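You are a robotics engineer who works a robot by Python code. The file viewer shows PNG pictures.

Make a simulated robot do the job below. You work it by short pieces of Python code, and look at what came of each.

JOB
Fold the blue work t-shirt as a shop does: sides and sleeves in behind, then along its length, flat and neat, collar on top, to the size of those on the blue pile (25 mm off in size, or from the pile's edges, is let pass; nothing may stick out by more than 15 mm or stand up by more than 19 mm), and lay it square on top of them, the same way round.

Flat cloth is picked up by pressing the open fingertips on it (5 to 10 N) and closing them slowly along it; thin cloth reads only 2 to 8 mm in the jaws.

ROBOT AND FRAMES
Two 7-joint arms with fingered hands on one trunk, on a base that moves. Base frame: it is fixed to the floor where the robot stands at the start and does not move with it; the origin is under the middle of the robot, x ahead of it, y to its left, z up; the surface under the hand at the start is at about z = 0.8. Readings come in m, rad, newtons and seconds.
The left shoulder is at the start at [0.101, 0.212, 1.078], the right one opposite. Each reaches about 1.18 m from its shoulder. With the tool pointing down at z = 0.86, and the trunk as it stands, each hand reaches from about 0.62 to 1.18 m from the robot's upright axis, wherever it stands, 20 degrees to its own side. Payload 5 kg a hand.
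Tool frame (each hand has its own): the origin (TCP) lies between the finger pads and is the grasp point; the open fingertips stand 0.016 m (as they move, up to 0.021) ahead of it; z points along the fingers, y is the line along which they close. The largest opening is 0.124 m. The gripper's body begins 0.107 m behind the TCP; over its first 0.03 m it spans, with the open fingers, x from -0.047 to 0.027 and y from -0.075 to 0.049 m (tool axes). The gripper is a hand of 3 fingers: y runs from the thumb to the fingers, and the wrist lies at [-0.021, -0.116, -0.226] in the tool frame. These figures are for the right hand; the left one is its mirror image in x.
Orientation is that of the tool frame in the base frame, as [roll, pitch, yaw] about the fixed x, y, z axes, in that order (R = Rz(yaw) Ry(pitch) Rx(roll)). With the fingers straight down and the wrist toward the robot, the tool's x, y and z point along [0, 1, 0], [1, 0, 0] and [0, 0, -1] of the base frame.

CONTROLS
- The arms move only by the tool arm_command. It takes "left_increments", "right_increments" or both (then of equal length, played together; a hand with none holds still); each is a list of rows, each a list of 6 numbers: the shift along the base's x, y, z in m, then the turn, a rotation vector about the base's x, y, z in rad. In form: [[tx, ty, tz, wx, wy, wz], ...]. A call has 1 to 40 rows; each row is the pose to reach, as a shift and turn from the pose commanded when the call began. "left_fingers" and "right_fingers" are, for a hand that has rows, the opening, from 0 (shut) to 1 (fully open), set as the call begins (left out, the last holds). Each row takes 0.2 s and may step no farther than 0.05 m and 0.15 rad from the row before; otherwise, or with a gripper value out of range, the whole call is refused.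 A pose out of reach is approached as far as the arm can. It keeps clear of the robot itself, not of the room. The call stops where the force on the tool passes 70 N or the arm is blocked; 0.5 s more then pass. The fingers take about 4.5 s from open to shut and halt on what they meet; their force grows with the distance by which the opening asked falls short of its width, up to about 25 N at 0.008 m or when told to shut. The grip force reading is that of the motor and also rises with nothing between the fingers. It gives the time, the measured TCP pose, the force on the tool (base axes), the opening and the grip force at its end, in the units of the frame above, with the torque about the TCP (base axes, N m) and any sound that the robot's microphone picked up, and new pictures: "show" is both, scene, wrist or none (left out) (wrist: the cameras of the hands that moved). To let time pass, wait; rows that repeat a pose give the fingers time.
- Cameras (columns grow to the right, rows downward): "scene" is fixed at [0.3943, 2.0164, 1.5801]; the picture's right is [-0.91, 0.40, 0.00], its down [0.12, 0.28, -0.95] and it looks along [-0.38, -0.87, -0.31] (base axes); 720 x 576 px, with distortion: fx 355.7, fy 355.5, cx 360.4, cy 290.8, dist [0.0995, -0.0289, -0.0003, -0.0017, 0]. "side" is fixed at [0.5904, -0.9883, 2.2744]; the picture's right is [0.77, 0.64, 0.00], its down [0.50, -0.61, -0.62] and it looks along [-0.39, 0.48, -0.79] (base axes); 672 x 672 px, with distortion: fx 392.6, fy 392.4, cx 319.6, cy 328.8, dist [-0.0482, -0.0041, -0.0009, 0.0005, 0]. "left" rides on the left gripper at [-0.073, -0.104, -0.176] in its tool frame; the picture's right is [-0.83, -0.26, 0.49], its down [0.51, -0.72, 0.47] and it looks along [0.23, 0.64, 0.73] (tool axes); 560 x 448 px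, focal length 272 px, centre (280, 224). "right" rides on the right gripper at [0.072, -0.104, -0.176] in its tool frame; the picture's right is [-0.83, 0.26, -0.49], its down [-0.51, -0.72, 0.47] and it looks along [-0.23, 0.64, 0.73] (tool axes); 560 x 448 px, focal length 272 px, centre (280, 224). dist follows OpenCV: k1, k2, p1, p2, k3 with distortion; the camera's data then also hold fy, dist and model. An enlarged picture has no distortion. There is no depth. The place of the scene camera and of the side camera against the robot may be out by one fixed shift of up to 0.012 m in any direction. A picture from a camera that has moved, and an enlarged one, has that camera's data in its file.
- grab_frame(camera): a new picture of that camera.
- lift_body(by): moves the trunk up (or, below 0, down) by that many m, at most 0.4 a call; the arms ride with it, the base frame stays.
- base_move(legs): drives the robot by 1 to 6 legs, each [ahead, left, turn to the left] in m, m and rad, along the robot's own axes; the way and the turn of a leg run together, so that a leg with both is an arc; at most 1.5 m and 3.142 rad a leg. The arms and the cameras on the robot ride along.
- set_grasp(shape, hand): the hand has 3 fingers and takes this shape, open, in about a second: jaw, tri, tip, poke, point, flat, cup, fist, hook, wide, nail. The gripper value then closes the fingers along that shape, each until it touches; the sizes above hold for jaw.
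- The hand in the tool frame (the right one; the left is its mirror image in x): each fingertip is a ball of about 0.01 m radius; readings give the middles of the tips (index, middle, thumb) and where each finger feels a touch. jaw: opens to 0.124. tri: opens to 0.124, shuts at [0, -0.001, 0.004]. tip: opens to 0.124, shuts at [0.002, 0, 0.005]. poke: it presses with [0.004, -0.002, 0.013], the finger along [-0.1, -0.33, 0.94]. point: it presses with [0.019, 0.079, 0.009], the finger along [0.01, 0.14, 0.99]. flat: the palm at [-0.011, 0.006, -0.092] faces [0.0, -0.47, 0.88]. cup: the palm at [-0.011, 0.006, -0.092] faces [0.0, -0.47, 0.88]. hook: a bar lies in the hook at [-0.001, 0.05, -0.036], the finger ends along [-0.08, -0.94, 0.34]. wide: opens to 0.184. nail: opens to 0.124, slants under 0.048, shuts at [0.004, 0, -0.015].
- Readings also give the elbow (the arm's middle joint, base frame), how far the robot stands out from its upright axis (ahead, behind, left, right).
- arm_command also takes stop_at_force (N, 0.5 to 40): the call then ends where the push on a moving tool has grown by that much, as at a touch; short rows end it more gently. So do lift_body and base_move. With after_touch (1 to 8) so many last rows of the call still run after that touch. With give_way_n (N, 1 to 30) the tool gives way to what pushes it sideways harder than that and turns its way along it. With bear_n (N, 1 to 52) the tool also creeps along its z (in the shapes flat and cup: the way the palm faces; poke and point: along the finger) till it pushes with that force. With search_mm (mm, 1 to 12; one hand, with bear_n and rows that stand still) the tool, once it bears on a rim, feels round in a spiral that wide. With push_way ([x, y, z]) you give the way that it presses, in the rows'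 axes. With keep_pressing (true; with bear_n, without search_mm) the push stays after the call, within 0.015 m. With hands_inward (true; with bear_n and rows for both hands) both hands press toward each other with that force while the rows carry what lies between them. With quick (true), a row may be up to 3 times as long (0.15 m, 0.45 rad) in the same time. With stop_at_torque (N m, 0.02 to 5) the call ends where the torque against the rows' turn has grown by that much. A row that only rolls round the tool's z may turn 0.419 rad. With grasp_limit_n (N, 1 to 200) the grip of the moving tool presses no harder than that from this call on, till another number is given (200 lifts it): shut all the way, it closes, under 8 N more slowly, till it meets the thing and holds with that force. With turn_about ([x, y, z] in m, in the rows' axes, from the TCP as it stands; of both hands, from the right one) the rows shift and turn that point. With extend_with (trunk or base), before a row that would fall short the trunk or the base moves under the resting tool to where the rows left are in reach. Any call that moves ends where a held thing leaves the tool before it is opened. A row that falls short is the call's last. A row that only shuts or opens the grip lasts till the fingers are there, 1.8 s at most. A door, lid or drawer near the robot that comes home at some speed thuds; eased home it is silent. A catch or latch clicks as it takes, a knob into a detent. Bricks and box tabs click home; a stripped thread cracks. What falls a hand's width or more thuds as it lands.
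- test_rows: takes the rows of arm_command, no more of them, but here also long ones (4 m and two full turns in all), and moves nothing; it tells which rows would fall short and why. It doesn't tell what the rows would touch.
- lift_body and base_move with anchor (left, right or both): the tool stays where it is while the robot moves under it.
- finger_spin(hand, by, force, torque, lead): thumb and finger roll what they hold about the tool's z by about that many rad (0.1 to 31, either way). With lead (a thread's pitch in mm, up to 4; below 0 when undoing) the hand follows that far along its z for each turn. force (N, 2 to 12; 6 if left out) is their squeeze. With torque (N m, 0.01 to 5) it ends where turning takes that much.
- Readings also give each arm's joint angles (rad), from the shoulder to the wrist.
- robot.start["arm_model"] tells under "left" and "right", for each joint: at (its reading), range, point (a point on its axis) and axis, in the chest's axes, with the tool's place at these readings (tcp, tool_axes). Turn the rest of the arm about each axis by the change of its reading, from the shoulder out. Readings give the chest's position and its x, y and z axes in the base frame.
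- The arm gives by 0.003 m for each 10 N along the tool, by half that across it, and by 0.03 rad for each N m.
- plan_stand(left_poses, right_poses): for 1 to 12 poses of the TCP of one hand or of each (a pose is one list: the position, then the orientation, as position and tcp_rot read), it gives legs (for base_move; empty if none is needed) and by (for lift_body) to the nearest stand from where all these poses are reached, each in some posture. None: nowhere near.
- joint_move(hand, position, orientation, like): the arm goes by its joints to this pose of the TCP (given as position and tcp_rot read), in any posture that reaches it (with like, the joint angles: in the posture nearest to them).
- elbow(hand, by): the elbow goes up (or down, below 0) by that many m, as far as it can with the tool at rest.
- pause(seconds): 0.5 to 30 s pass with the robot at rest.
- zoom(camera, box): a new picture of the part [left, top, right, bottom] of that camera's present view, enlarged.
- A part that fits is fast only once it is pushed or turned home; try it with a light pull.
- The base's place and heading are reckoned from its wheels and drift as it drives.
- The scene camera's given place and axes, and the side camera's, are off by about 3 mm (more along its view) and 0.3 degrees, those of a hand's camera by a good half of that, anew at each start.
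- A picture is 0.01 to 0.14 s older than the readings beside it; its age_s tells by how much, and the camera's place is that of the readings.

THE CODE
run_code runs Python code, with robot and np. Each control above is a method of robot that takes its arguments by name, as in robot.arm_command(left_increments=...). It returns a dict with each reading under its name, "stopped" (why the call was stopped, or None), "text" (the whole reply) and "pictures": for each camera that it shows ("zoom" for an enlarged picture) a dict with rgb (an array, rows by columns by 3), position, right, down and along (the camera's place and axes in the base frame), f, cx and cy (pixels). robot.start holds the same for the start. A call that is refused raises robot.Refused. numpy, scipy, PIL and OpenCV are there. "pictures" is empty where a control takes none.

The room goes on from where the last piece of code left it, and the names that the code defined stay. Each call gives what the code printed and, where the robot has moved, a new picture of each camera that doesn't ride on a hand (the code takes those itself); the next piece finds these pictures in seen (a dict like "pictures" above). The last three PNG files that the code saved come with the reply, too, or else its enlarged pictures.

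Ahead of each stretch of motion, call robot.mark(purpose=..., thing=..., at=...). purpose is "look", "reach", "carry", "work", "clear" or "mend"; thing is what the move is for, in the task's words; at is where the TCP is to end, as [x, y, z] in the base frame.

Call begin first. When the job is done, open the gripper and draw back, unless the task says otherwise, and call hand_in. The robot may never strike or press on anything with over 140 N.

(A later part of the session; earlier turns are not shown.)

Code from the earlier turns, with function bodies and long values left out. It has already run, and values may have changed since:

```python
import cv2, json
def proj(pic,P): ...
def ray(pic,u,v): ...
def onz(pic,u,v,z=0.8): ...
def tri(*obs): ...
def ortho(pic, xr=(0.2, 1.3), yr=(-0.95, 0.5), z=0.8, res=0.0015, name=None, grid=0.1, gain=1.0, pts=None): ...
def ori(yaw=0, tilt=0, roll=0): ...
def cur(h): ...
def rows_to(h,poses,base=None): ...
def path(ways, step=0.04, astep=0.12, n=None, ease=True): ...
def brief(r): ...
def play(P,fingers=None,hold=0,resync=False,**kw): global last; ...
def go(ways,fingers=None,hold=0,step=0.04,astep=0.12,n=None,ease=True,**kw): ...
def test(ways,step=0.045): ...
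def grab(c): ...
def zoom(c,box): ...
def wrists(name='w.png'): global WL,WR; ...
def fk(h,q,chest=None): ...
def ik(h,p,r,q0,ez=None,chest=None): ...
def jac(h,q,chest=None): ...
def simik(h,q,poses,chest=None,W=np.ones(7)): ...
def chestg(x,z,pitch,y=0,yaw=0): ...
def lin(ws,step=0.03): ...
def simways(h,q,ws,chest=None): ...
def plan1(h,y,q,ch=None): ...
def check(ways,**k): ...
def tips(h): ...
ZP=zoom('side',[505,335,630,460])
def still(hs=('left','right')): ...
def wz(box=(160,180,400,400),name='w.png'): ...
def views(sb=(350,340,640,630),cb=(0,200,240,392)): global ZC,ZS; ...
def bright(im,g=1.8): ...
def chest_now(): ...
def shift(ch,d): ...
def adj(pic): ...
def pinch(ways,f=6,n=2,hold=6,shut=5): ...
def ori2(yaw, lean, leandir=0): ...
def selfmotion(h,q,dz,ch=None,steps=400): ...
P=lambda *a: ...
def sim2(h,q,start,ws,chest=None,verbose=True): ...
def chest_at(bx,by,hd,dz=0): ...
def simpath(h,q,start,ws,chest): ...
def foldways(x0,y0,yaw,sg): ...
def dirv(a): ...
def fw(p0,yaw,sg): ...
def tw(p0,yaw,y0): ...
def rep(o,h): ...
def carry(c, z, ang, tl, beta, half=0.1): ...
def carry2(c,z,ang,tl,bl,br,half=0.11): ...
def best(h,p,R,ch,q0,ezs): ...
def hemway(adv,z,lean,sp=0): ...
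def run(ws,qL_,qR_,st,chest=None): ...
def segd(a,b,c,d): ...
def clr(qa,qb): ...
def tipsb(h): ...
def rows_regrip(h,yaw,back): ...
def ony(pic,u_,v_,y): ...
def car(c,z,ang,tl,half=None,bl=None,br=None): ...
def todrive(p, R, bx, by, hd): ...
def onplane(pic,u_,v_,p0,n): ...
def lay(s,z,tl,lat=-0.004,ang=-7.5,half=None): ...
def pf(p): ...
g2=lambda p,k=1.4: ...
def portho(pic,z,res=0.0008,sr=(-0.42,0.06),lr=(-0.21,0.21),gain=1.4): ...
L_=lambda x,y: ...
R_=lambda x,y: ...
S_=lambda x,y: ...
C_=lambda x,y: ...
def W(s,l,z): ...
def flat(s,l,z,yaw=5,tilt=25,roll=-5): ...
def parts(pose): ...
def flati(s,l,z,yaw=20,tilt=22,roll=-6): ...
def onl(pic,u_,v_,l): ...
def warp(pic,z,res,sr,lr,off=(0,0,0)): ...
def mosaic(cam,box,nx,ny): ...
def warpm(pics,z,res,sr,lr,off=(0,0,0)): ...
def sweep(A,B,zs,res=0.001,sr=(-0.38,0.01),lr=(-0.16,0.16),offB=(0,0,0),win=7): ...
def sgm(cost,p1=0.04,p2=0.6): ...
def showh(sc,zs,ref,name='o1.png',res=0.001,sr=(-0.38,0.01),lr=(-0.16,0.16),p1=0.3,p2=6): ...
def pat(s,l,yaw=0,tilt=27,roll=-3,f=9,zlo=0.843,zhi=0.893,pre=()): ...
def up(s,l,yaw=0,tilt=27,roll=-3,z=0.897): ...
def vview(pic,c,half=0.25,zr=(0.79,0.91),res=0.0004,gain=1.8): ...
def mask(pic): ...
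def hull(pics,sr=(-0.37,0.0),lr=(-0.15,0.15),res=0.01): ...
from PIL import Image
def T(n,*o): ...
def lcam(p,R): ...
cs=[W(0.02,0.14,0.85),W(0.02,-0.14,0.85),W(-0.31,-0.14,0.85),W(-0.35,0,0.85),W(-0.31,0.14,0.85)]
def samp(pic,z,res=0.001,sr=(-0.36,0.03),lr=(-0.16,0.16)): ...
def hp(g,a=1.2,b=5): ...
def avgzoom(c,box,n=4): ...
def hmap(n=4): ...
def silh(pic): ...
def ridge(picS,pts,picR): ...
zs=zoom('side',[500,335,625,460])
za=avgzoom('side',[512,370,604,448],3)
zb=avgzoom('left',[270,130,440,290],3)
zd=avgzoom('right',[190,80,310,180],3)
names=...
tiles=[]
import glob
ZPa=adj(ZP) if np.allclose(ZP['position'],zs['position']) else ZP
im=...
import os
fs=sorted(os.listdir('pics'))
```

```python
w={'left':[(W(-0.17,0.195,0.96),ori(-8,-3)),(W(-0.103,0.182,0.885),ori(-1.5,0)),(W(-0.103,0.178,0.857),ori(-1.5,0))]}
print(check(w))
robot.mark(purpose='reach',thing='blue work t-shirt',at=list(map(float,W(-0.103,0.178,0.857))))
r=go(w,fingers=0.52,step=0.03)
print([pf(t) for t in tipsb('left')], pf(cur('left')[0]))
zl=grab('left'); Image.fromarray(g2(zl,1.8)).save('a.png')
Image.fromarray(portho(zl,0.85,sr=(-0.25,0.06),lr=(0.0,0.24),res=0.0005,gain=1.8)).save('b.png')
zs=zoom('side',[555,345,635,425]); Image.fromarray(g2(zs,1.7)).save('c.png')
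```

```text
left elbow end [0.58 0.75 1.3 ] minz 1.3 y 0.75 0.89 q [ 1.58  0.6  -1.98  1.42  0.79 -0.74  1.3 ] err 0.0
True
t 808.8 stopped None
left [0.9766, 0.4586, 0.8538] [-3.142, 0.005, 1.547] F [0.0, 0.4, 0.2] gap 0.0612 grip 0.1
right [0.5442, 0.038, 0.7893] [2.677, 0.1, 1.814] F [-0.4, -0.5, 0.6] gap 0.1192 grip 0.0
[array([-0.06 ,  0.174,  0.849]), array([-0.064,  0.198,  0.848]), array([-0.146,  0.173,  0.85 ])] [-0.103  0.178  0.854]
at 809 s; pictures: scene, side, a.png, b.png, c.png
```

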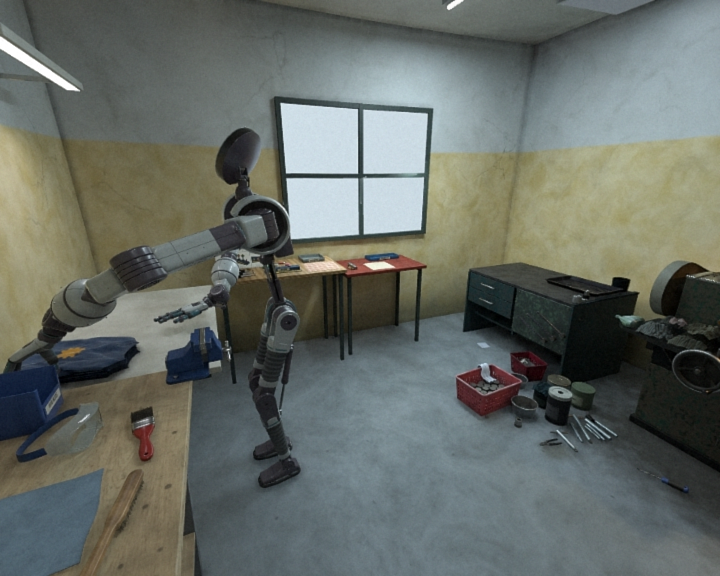

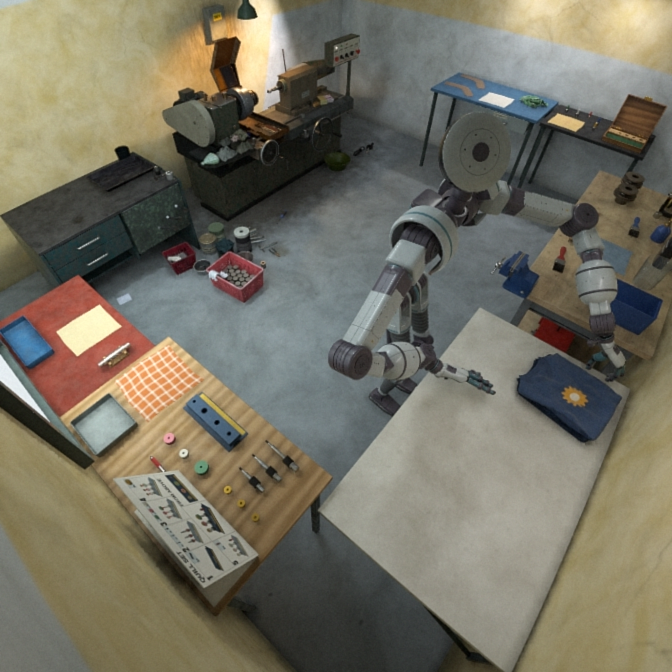

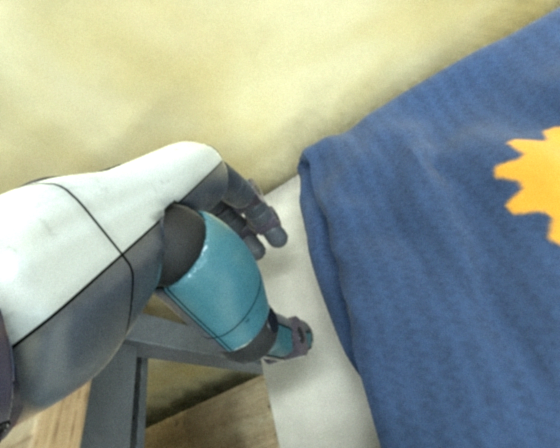

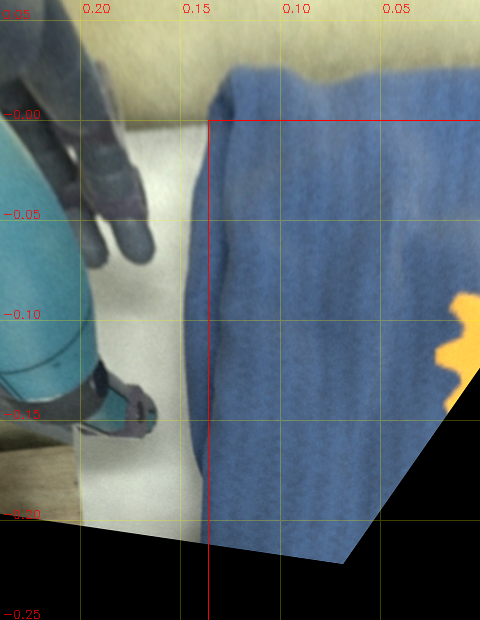

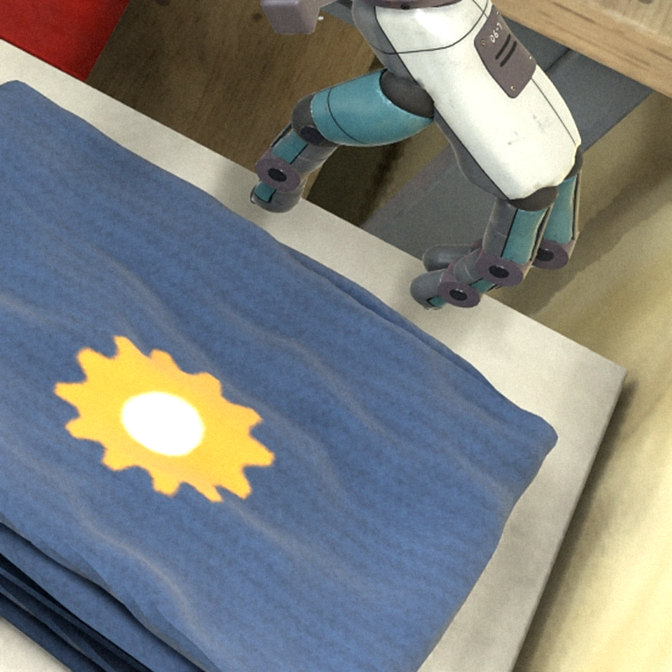

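```python
robot.mark(purpose='work',thing='blue work t-shirt',at=list(map(float,W(-0.105,0.149,0.853))))
r=go({'left':[(W(-0.105,0.149,0.856),ori(-1.5,0))]},step=0.005,stop_at_force=3)
print([pf(t) for t in tipsb('left')], pf(cur('left')[0]))
zl0=grab('left'); 
zs=zoom('side',[555,345,635,425]); Image.fromarray(g2(zs,1.7)).save('c.png')
Image.fromarray(g2(zl0,1.8)).save('a.png')
Image.fromarray(np.hstack([portho(p_,0.85,sr=(-0.25,0.06),lr=(0.0,0.24),res=0.0005,gain=1.8) for p_ in (zl,zl0)])).save('b.png')
```

```text
t 811.0 stopped None
left [0.9712, 0.4298, 0.8532] [-3.141, 0.005, 1.545] F [-0.1, 1.0, 0.3] gap 0.0644 grip 0.1
right [0.5441, 0.0378, 0.789] [2.677, 0.1, 1.814] F [-0.5, -0.6, 0.6] gap 0.1192 grip 0.0
[array([-0.062,  0.144,  0.848]), array([-0.065,  0.169,  0.847]), array([-0.148,  0.144,  0.849])] [-0.105  0.148  0.853]
at 811 s; pictures: scene, side, c.png, a.png, b.png
```

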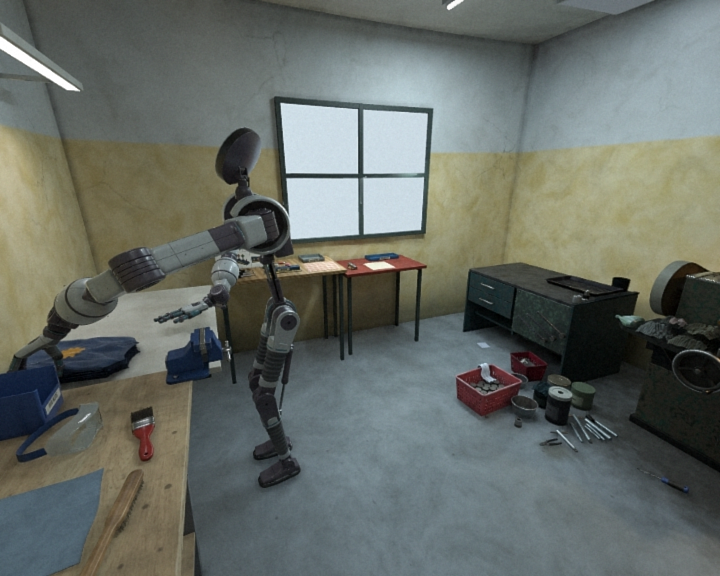

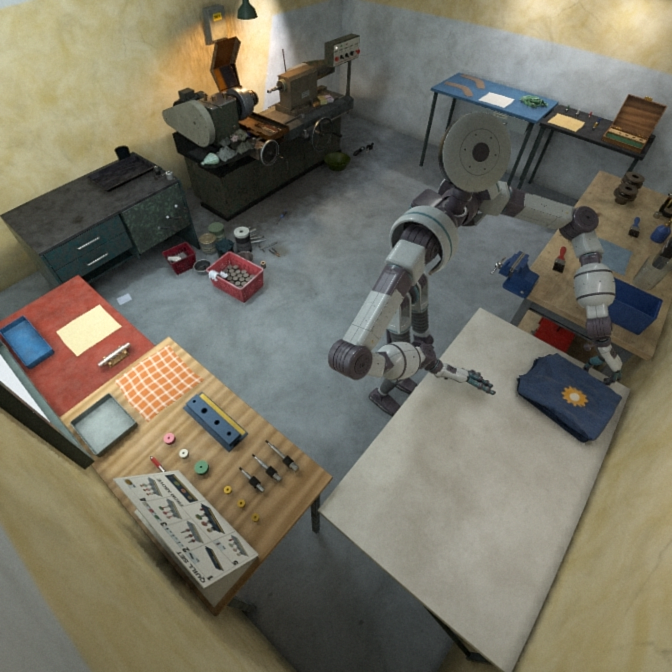

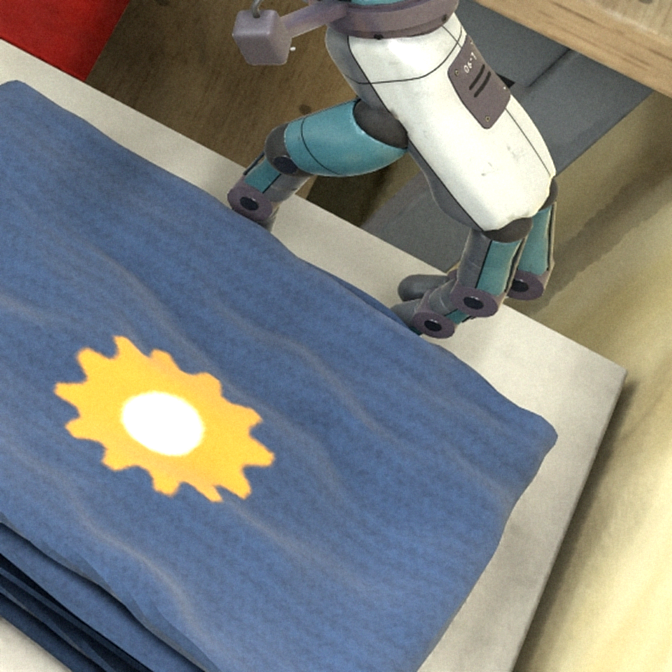

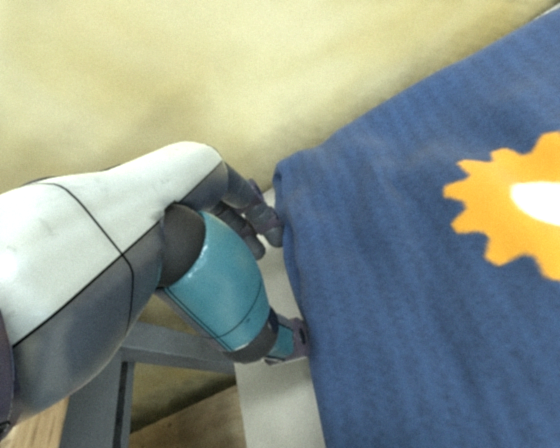

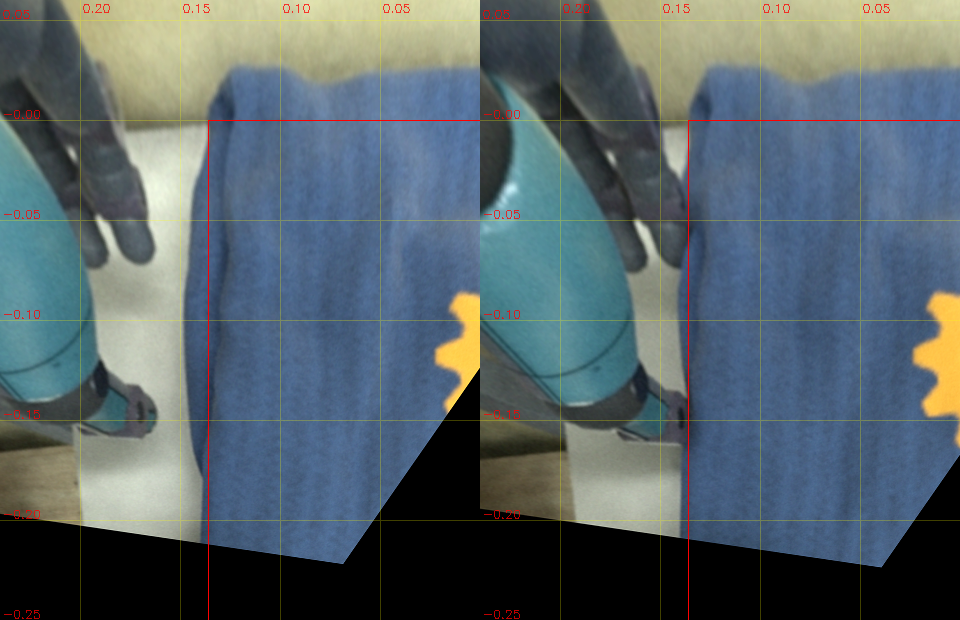

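```python
r=go({'left':[(W(-0.105,0.146,0.857),ori(-1.5,0))]},n=2,ease=False)
robot.mark(purpose='clear',thing='blue work t-shirt',at=list(map(float,W(-0.14,0.19,0.90))))
r=go({'left':[(W(-0.105,0.170,0.859),ori(-1.5,0)),(W(-0.14,0.19,0.90),ori(-3,0))]},step=0.015)
zl1=grab('left'); 
Image.fromarray(np.hstack([portho(p_,0.85,sr=(-0.27,0.06),lr=(0.0,0.24),res=0.0005,gain=1.8) for p_ in (zl,zl1)])).save('b.png')
zr=zoom('right',[80,0,320,170])
Image.fromarray(vview(zr,W(-0.17,0,0.85),half=0.24)).save('a.png')
zs=zoom('side',[500,335,625,460]); Image.fromarray(portho(adj(zs),0.85,res=0.0007,sr=(-0.40,0.05),lr=(-0.19,0.19),gain=1.8)).save('c.png')
```

```text
t 811.8 stopped None
left [0.9705, 0.4269, 0.8536] [-3.141, 0.005, 1.545] F [-0.4, 1.3, 0.4] gap 0.0644 grip 0.1
right [0.544, 0.0378, 0.789] [2.677, 0.1, 1.814] F [-0.5, -0.5, 0.7] gap 0.1192 grip 0.2
t 814.3 stopped None
left [0.9414, 0.4748, 0.8977] [-3.138, 0.0, 1.52] F [-0.3, 0.6, 0.2] gap 0.0648 grip 0.1
right [0.5442, 0.0378, 0.7891] [2.677, 0.1, 1.814] F [-0.6, -0.3, 0.6] gap 0.1192 grip 0.1
at 814 s; pictures: scene, side, b.png, a.png, c.png
```

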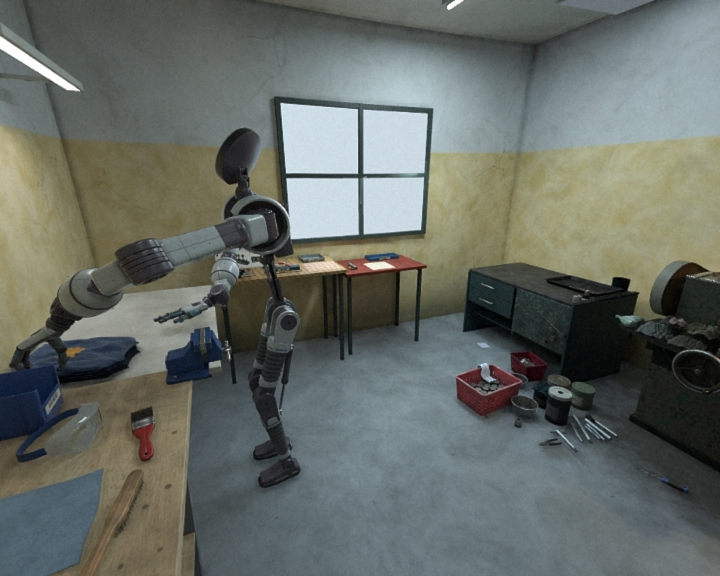

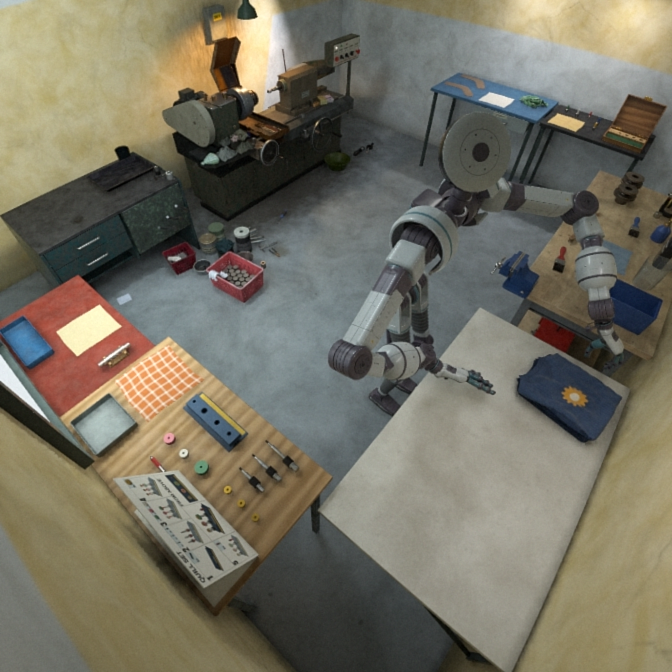

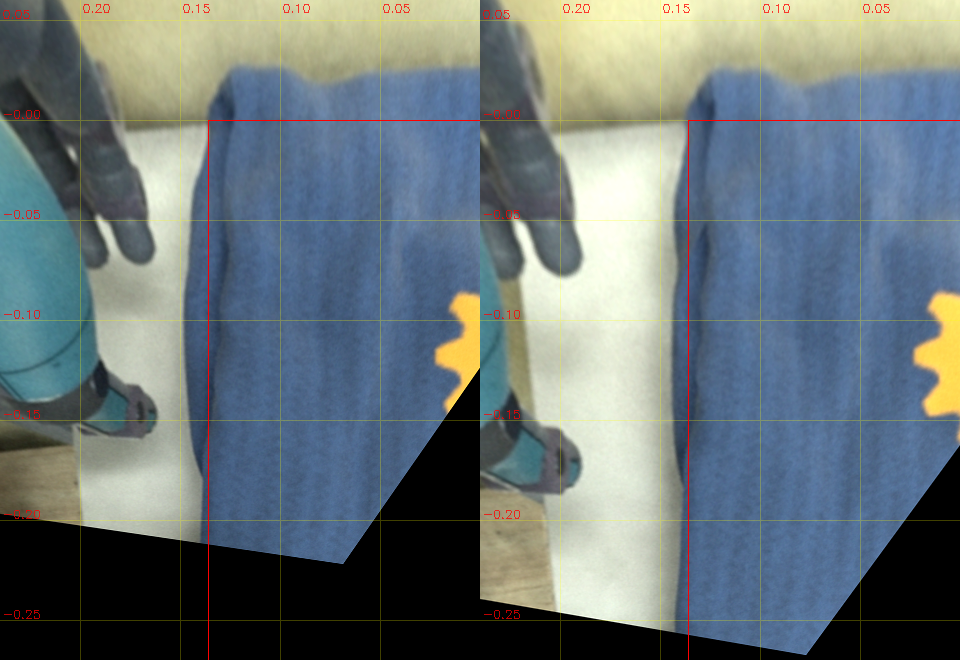

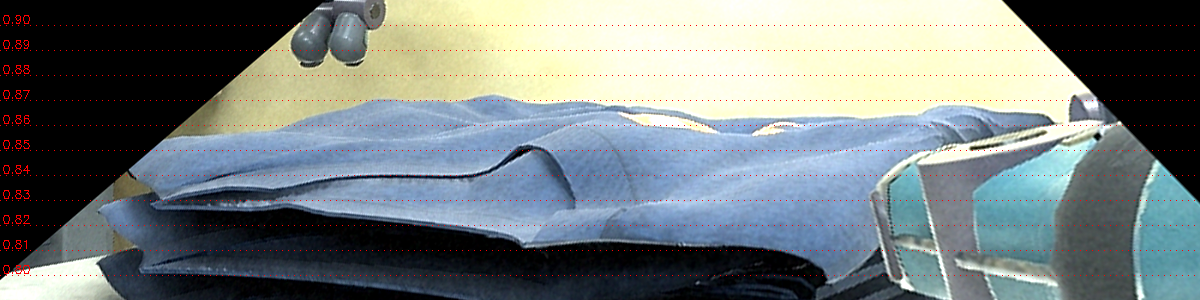

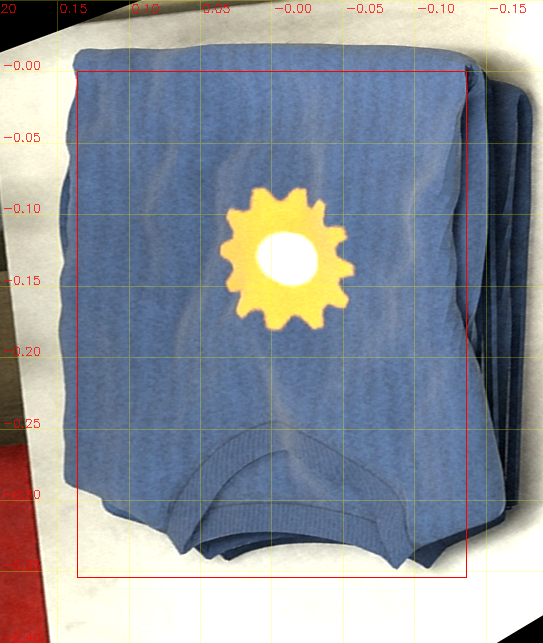

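```python
zc2=avgzoom('scene',[10,325,130,395],3); g=zc2['rgb'].astype(float).mean(2); g=np.clip((g-25)/(100-25),0,1)*255
Image.fromarray(g.astype(np.uint8)).save('a.png')
zr2=avgzoom('right',[130,10,240,100],3); g3=np.clip((zr2['rgb'].astype(float)-25)*2.4,0,255); Image.fromarray(g3.astype(np.uint8)).save('b.png')
zs3=avgzoom('side',[535,345,624,434],4); g4=zs3['rgb'].astype(float).mean(2); g4=np.clip((g4-45)/(85-45),0,1)*255; Image.fromarray(g4.astype(np.uint8)).save('c.png')
```

```text
at 814 s; pictures: a.png, b.png, c.png
```

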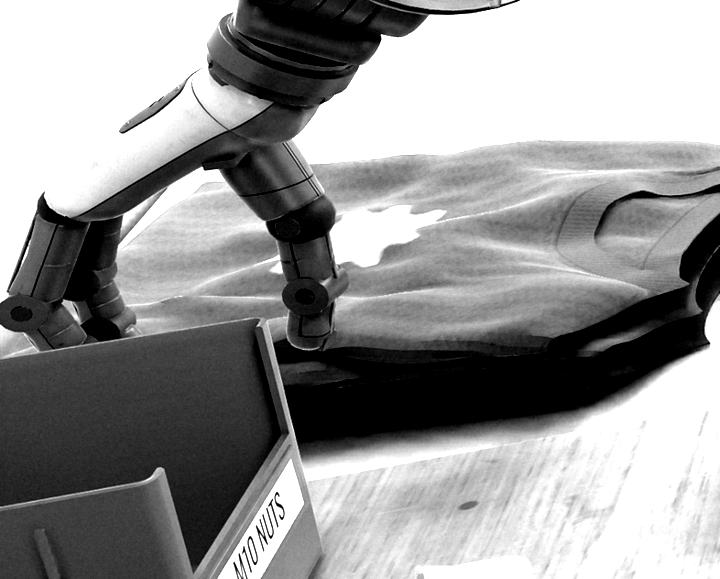

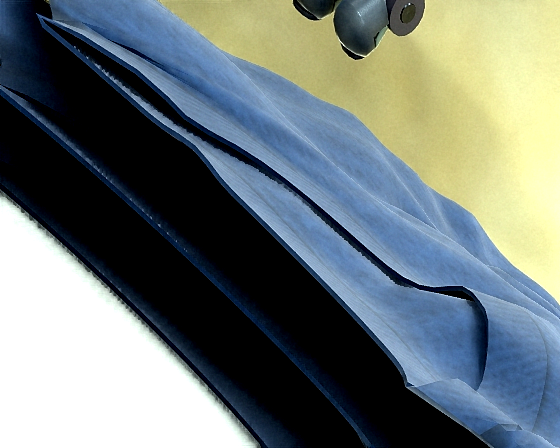

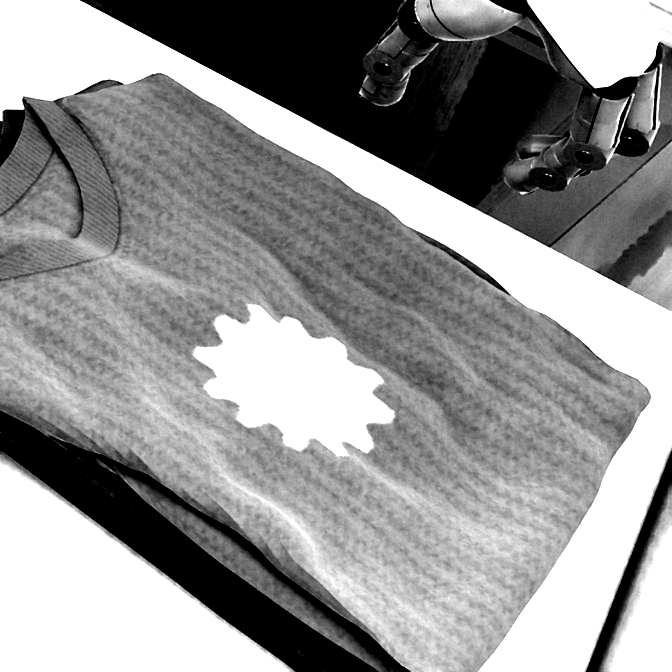

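```python
S3=adj(zs3);C2=adj(zc2)
for nm,sp in dict(a=(245,232),b=(415,305),c=(330,170),d=(560,328),e=(470,270),f=(400,372),g=(265,492),h=(290,280)).items():
    for rp in [(232,57),(345,110),(470,212)]:
        p,e=tri((S3,*sp),(zr2,*rp))
        if e.max()<0.008: print(nm,rp,pf(p),e)
for cp in [(185,295),(440,288),(520,265),(65,313),(270,320)]:
    for rp in [(232,57),(345,110),(470,212)]:
        p,e=tri((C2,*cp),(zr2,*rp))
        if e.max()<0.005: print(cp,rp,pf(p),e)
print(pf(onz(S3,245,232,0.867)),pf(onz(S3,415,305,0.867)),pf(onz(S3,265,492,0.865)))
print(pf(onz(C2,185,295,0.867)),pf(onz(C2,440,288,0.867)),pf(onz(C2,520,265,0.865)),pf(onz(C2,520,141,0.866)))
```

```text
a (470, 212) [-0.196  0.038  0.875] [0.0048 0.0048]
b (470, 212) [-0.108  0.087  0.865] [0.0063 0.0063]
c (232, 57) [-0.183  0.152  0.853] [0.0034 0.0034]
d (470, 212) [-0.043  0.133  0.864] [0.0044 0.0044]
e (470, 212) [-0.093  0.11   0.872] [0.0071 0.0071]
h (470, 212) [-0.167  0.047  0.868] [0.0065 0.0065]
(440, 288) (345, 110) [-0.21   0.086  0.866] [0.0034 0.0034]
[-0.198  0.052  0.867] [-0.106  0.077  0.867] [-0.112 -0.103  0.865]
[-0.069  0.061  0.867] [-0.214  0.095  0.867] [-0.249  0.07   0.865] [-0.184 -0.136  0.866]
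at 814 s; pictures: none, as the robot has not moved
```

```python
robot.mark(purpose='work',thing='blue work t-shirt',at=list(map(float,W(-0.16,0.07,0.857))))
r=go({'left':[(W(-0.158,0.10,0.905),ori(-2,0)),(W(-0.16,0.072,0.895),ori(-1.5,0)),(W(-0.16,0.070,0.878),ori(-1.5,0))]},step=0.025)
r=go({'left':[(W(-0.16,0.070,0.850),ori(-1.5,0))]},step=0.005,stop_at_force=8,ease=False)
print([pf(t) for t in tipsb('left')], pf(cur('left')[0]))
Image.fromarray(g2(zoom('scene',[10,310,155,400]),1.7)).save('c.png')
robot.mark(purpose='clear',thing='blue work t-shirt',at=list(map(float,W(-0.30,0.21,1.08))))
r=go({'left':[(W(-0.16,0.070,0.895),ori(-1.5,0)),(W(-0.21,0.12,0.99),ori(-10,-4)),(W(-0.30,0.21,1.08),ori(-25,-10))]},step=0.035)
zr=zoom('right',[80,0,320,170])
Image.fromarray(vview(zr,W(-0.17,0,0.85),half=0.24)).save('a.png')
zc=zoom('scene',[10,310,155,400]); Image.fromarray(g2(zc,1.7)).save('b.png')
```

```text
t 816.5 stopped None
left [0.9064, 0.3586, 0.8756] [-3.14, 0.002, 1.548] F [-0.3, 0.7, 0.3] gap 0.0648 grip 0.1
right [0.5443, 0.0377, 0.7893] [2.677, 0.1, 1.814] F [-0.6, -0.2, 0.4] gap 0.1192 grip 0.1
t 818.3 stopped stopped in row 7 (left hand): the force on the tool changed by as much as was asked; the commanded pose now lies on the row's line, as far along as the tool got
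left [0.9066, 0.3585, 0.8601] [-3.14, 0.0, 1.548] F [-1.0, 0.9, 3.1] gap 0.0641 grip 0.0
right [0.5439, 0.0378, 0.7889] [2.677, 0.1, 1.814] F [-0.5, -0.4, 0.4] gap 0.1192 grip 0.1
[array([-0.117,  0.065,  0.855]), array([-0.121,  0.089,  0.855]), array([-0.203,  0.064,  0.857])] [-0.16   0.069  0.86 ]
t 821.2 stopped None
left [0.7849, 0.5162, 1.0785] [-2.969, 0.003, 1.132] F [-0.1, 0.7, 0.1] gap 0.0652 grip 0.0
right [0.544, 0.0377, 0.7889] [2.677, 0.1, 1.814] F [-0.8, -0.3, 0.5] gap 0.1192 grip 0.0
at 821 s; pictures: scene, side, c.png, a.png, b.png
```

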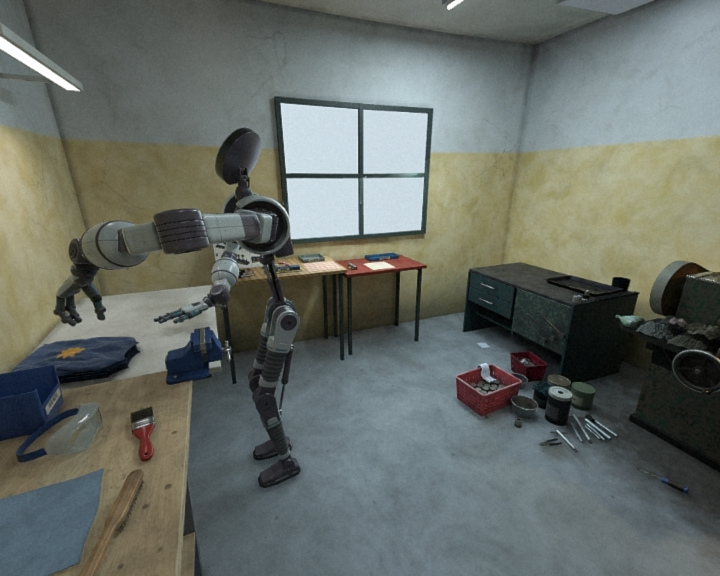

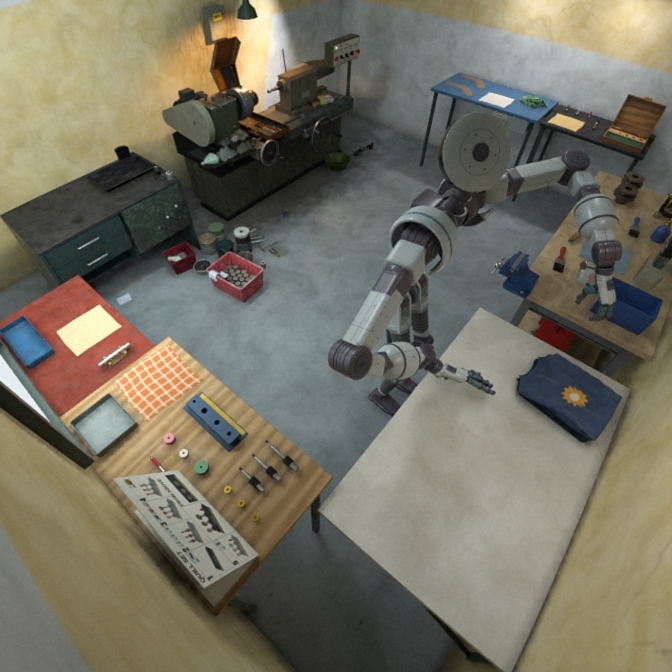

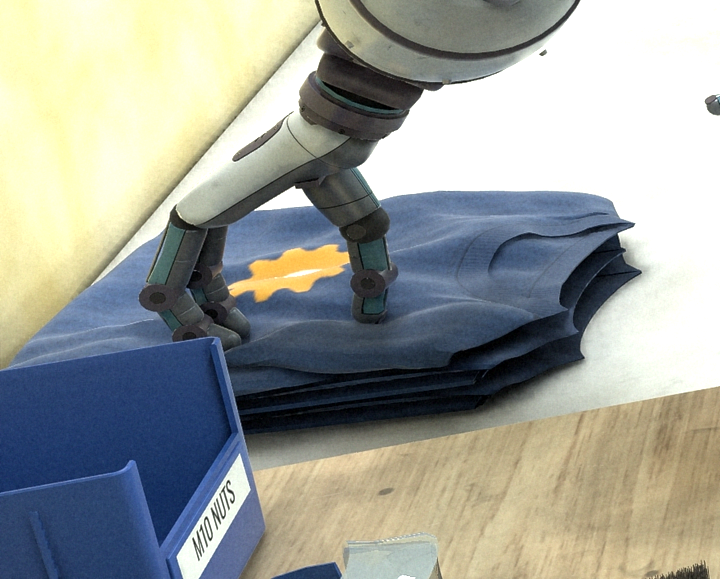

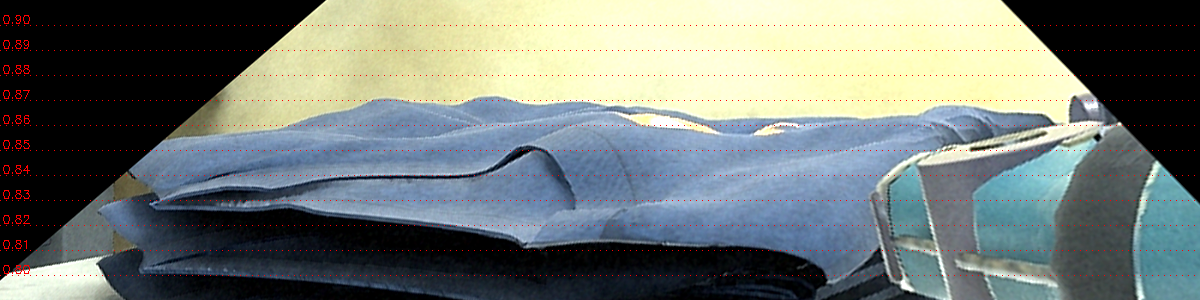

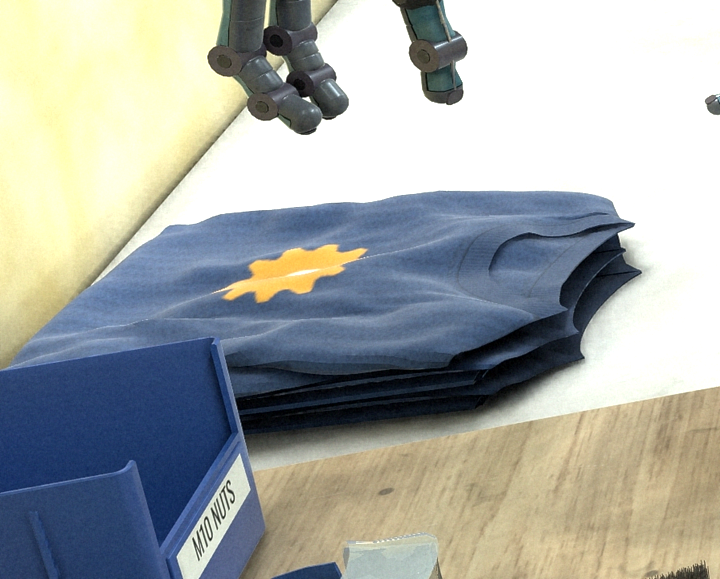

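```python
zc2=avgzoom('scene',[10,325,130,395],4); g=zc2['rgb'].astype(float).mean(2); g=np.clip((g-25)/(100-25),0,1)*255
im=np.repeat(g.astype(np.uint8)[...,None],3,2).copy(); C2=adj(zc2)
zr2=avgzoom('right',[130,10,240,100],3); g3=np.clip((zr2['rgb'].astype(float)-25)*2.4,0,255); Image.fromarray(g3.astype(np.uint8)).save('b.png')
zs3=avgzoom('side',[535,345,624,434],4); g4=zs3['rgb'].astype(float).mean(2); g4=np.clip((g4-45)/(85-45),0,1)*255; im2=np.repeat(g4.astype(np.uint8)[...,None],3,2).copy(); S3=adj(zs3)
c_=W(-0.17,0,0.85); d=c_-zr['position']; d[2]=0; d/=np.linalg.norm(d); rt=np.array([d[1],-d[0],0])
for (px,za_,col) in [(385,0.8705,(255,0,0)),(490,0.8715,(0,200,0)),(575,0.8695,(0,0,255)),(945,0.8675,(255,0,255))]:
    X=c_+rt*(-0.24+px*0.0004); X[2]=za_; o=zr['position']
    for t in np.arange(0.8,1.5,0.04):
        Y=o+(X-o)*t; q=pf(Y)
        if abs(q[1])<0.15 and -0.33<q[0]<0.02:
            for I,Pc in ((im,C2),(im2,S3)):
                uv=proj(Pc,Y.reshape(1,1,3)).ravel(); cv2.circle(I,(int(uv[0]),int(uv[1])),2,col,-1)
            print(px,q,end='; ')
    print()
Image.fromarray(im).save('a.png'); Image.fromarray(im2).save('c.png')
```

```text
385 [-0.303  0.004  0.875]; 385 [-0.285  0.018  0.874]; 385 [-0.267  0.032  0.873]; 385 [-0.249  0.046  0.872]; 385 [-0.231  0.061  0.871]; 385 [-0.212  0.075  0.87 ]; 385 [-0.194  0.089  0.87 ]; 385 [-0.176  0.103  0.869]; 385 [-0.158  0.118  0.868]; 385 [-0.139  0.132  0.867]; 385 [-0.121  0.146  0.866]; 
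490 [-0.287 -0.026  0.876]; 490 [-0.268 -0.013  0.875]; 490 [-0.249 -0.     0.874]; 490 [-0.23   0.013  0.873]; 490 [-0.211  0.025  0.872]; 490 [-0.192  0.038  0.872]; 490 [-0.173  0.051  0.871]; 490 [-0.154  0.064  0.87 ]; 490 [-0.135  0.077  0.869]; 490 [-0.115  0.089  0.868]; 490 [-0.096  0.102  0.868]; 490 [-0.077  0.115  0.867]; 490 [-0.058  0.128  0.866]; 490 [-0.039  0.141  0.865]; 
575 [-0.274 -0.049  0.874]; 575 [-0.254 -0.038  0.873]; 575 [-0.234 -0.026  0.872]; 575 [-0.214 -0.015  0.871]; 575 [-0.195 -0.003  0.87 ]; 575 [-0.175  0.009  0.87 ]; 575 [-0.155  0.02   0.869]; 575 [-0.135  0.032  0.868]; 575 [-0.116  0.044  0.867]; 575 [-0.096  0.055  0.866]; 575 [-0.076  0.067  0.865]; 575 [-0.057  0.078  0.864]; 575 [-0.037  0.09   0.863]; 575 [-0.017  0.102  0.862]; 575 [0.003 0.113 0.862]; 
945 [-0.193 -0.146  0.871]; 945 [-0.17  -0.139  0.87 ]; 945 [-0.147 -0.133  0.869]; 945 [-0.125 -0.127  0.868]; 945 [-0.102 -0.12   0.868]; 945 [-0.079 -0.114  0.867]; 945 [-0.057 -0.107  0.866]; 945 [-0.034 -0.101  0.865]; 945 [-0.012 -0.094  0.864]; 945 [ 0.011 -0.088  0.863];
at 821 s; pictures: b.png, a.png, c.png
```

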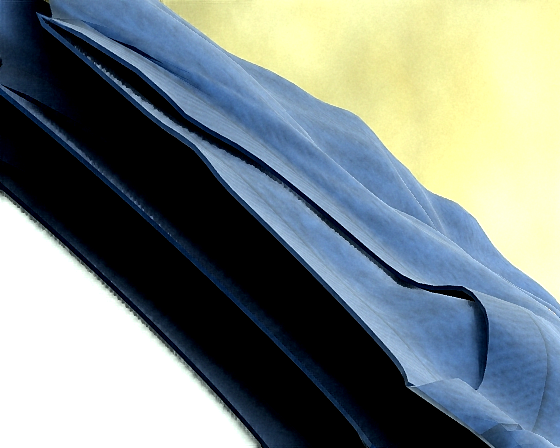

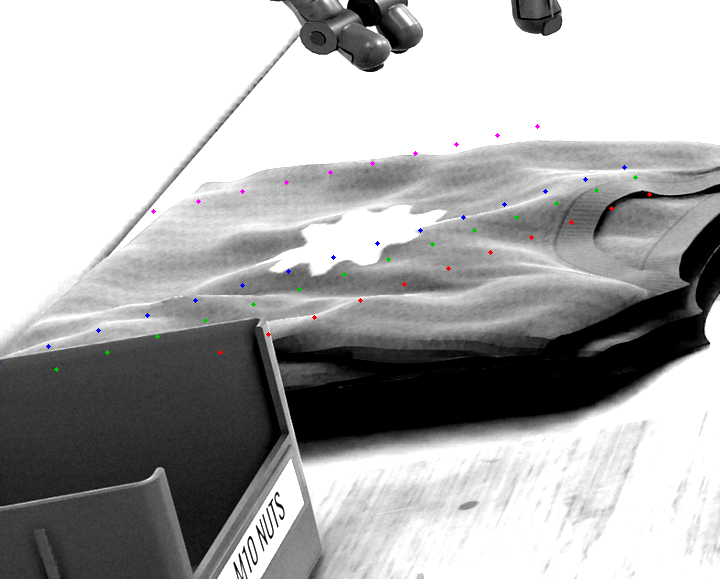

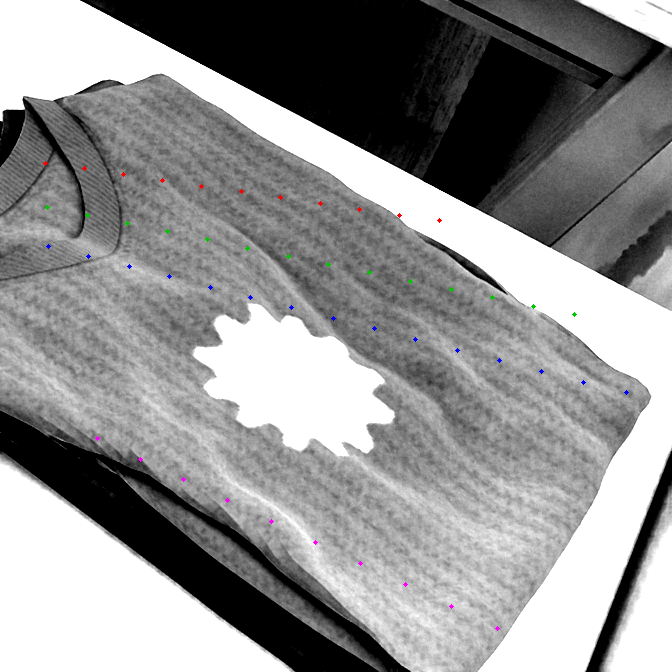

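```python
def rcam(p,R):
    return dict(position=p+R.apply([0.072,-0.104,-0.176]),right=R.apply([-0.83,0.26,-0.49]),down=R.apply([-0.51,-0.72,0.47]),along=R.apply([-0.23,0.64,0.73]))
wr=grab('right'); ims=[]
cands=[(-0.40,-0.25,1.02,5,0,0),(-0.38,-0.25,1.04,10,-8,0),(-0.42,-0.24,1.00,0,5,0),(-0.36,-0.24,1.05,0,-10,0)]
for (s,l,z,yaw,tilt,roll) in cands:
    c=rcam(W(s,l,z),ori(yaw,tilt,roll)); im=wr['rgb'].copy()
    uv=[(int(280+272*np.dot(x-c['position'],c['right'])/np.dot(x-c['position'],c['along'])),int(224+272*np.dot(x-c['position'],c['down'])/np.dot(x-c['position'],c['along']))) for x in cs]
    cv2.polylines(im,[np.array(uv)],True,(255,0,0),2); ims.append(im); print(pf(c['position']),uv)
    print(check({'right':[(W(s,l,z),ori(yaw,tilt,roll))]}))
Image.fromarray(np.vstack([np.hstack(ims[:2]),np.hstack(ims[2:])])).save('a.png')
```

```text
[-0.517 -0.202  1.196] [(189, 47), (287, 136), (190, 223), (84, 170), (26, 86)]
right elbow end [ 0.32 -0.36  1.24] minz 1.19 y -0.37 -0.36 q [ 0.89  1.22 -1.05  2.5   0.61 -1.33  1.17] err 0.0
True
[-0.477 -0.205  1.229] [(217, 33), (309, 131), (197, 219), (101, 162), (55, 76)]
right elbow end [ 0.35 -0.35  1.25] minz 1.19 y -0.37 -0.35 q [ 1.03  1.18 -1.05  2.39  0.89 -1.37  0.98] err 0.0
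True
[-0.547 -0.184  1.166] [(169, 51), (274, 135), (193, 222), (78, 174), (6, 89)]
right elbow end [ 0.31 -0.35  1.21] minz 1.19 y -0.37 -0.35 q [ 0.77  1.18 -1.06  2.51  0.36 -1.41  1.31] err 0.024
True
[-0.441 -0.178  1.241] [(167, 17), (282, 116), (180, 234), (67, 191), (-6, 100)]
right elbow end [ 0.38 -0.33  1.23] minz 1.19 y -0.37 -0.33 q [ 1.04  1.09 -1.01  2.34  0.89 -1.53  1.12] err 0.0
True
at 821 s; pictures: a.png
```

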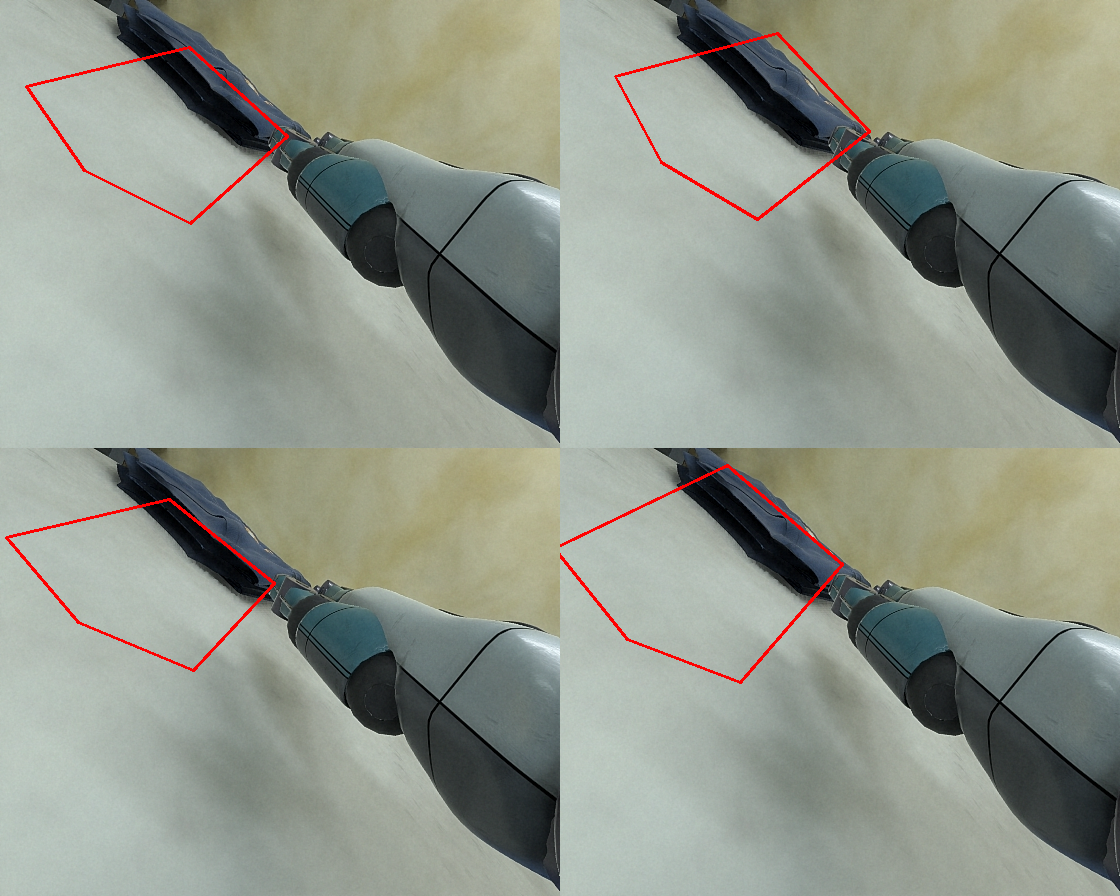

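```python
w={'right':[(W(-0.37,-0.222,1.01),ori(-2,0,0))],'left':[(W(-0.32,0.21,1.11),ori(-25,-10))]}
print(check(w)); t=test(w)
if 'every row is in reach' in t['text']:
    robot.mark(purpose='clear',thing='blue work t-shirt',at=list(map(float,W(-0.37,-0.222,1.01))))
    r=go(w,fingers={'left':1.0},step=0.025)
    zr=avgzoom('right',[0,10,330,270],3); zr['rgb']=np.clip(zr['rgb'],0,255).astype(np.uint8); Image.fromarray(g2(zr,1.7)).save('a.png')
    zl=zoom('left',[230,20,560,300]); zs=zoom('side',[500,335,625,460])
    Image.fromarray(np.hstack([portho(p_,0.85,res=0.0007,sr=(-0.40,0.05),lr=(-0.19,0.19),gain=1.7) for p_ in (zl,zr)])).save('b.png')
    print(pf(zl['position']),pf(zr['position']))
```

```text
right elbow end [ 0.36 -0.32  1.19] minz 1.19 y -0.36 -0.32 q [ 0.89  1.07 -1.04  2.42  0.55 -1.49  1.25] err 0.0
left elbow end [0.43 0.91 1.43] minz 1.42 y 0.9 0.91 q [ 2.    1.06 -1.95  2.06  1.35 -0.99  0.64] err 0.0
True
every row is in reach
left fingertips at the last pose, as now bent (base frame): [[0.799, 0.494, 1.096], [0.809, 0.516, 1.096], [0.727, 0.537, 1.112]]
right fingertips at the last pose, as now bent (base frame): [[0.779, 0.109, 1.036], [0.79, 0.078, 1.028], [0.731, 0.146, 1.064]]
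t 824.4 stopped None
left [0.7655, 0.5186, 1.1084] [-2.969, 0.003, 1.132] F [0.0, 0.8, -0.3] gap 0.1228 grip 0.1
right [0.6587, 0.0959, 1.0084] [-3.117, 0.014, 1.547] F [-0.6, -0.4, -0.1] gap 0.1192 grip 0.0
[-0.411  0.162  1.3  ] [-0.478 -0.16   1.186]
at 824 s; pictures: scene, side, a.png, b.png
```

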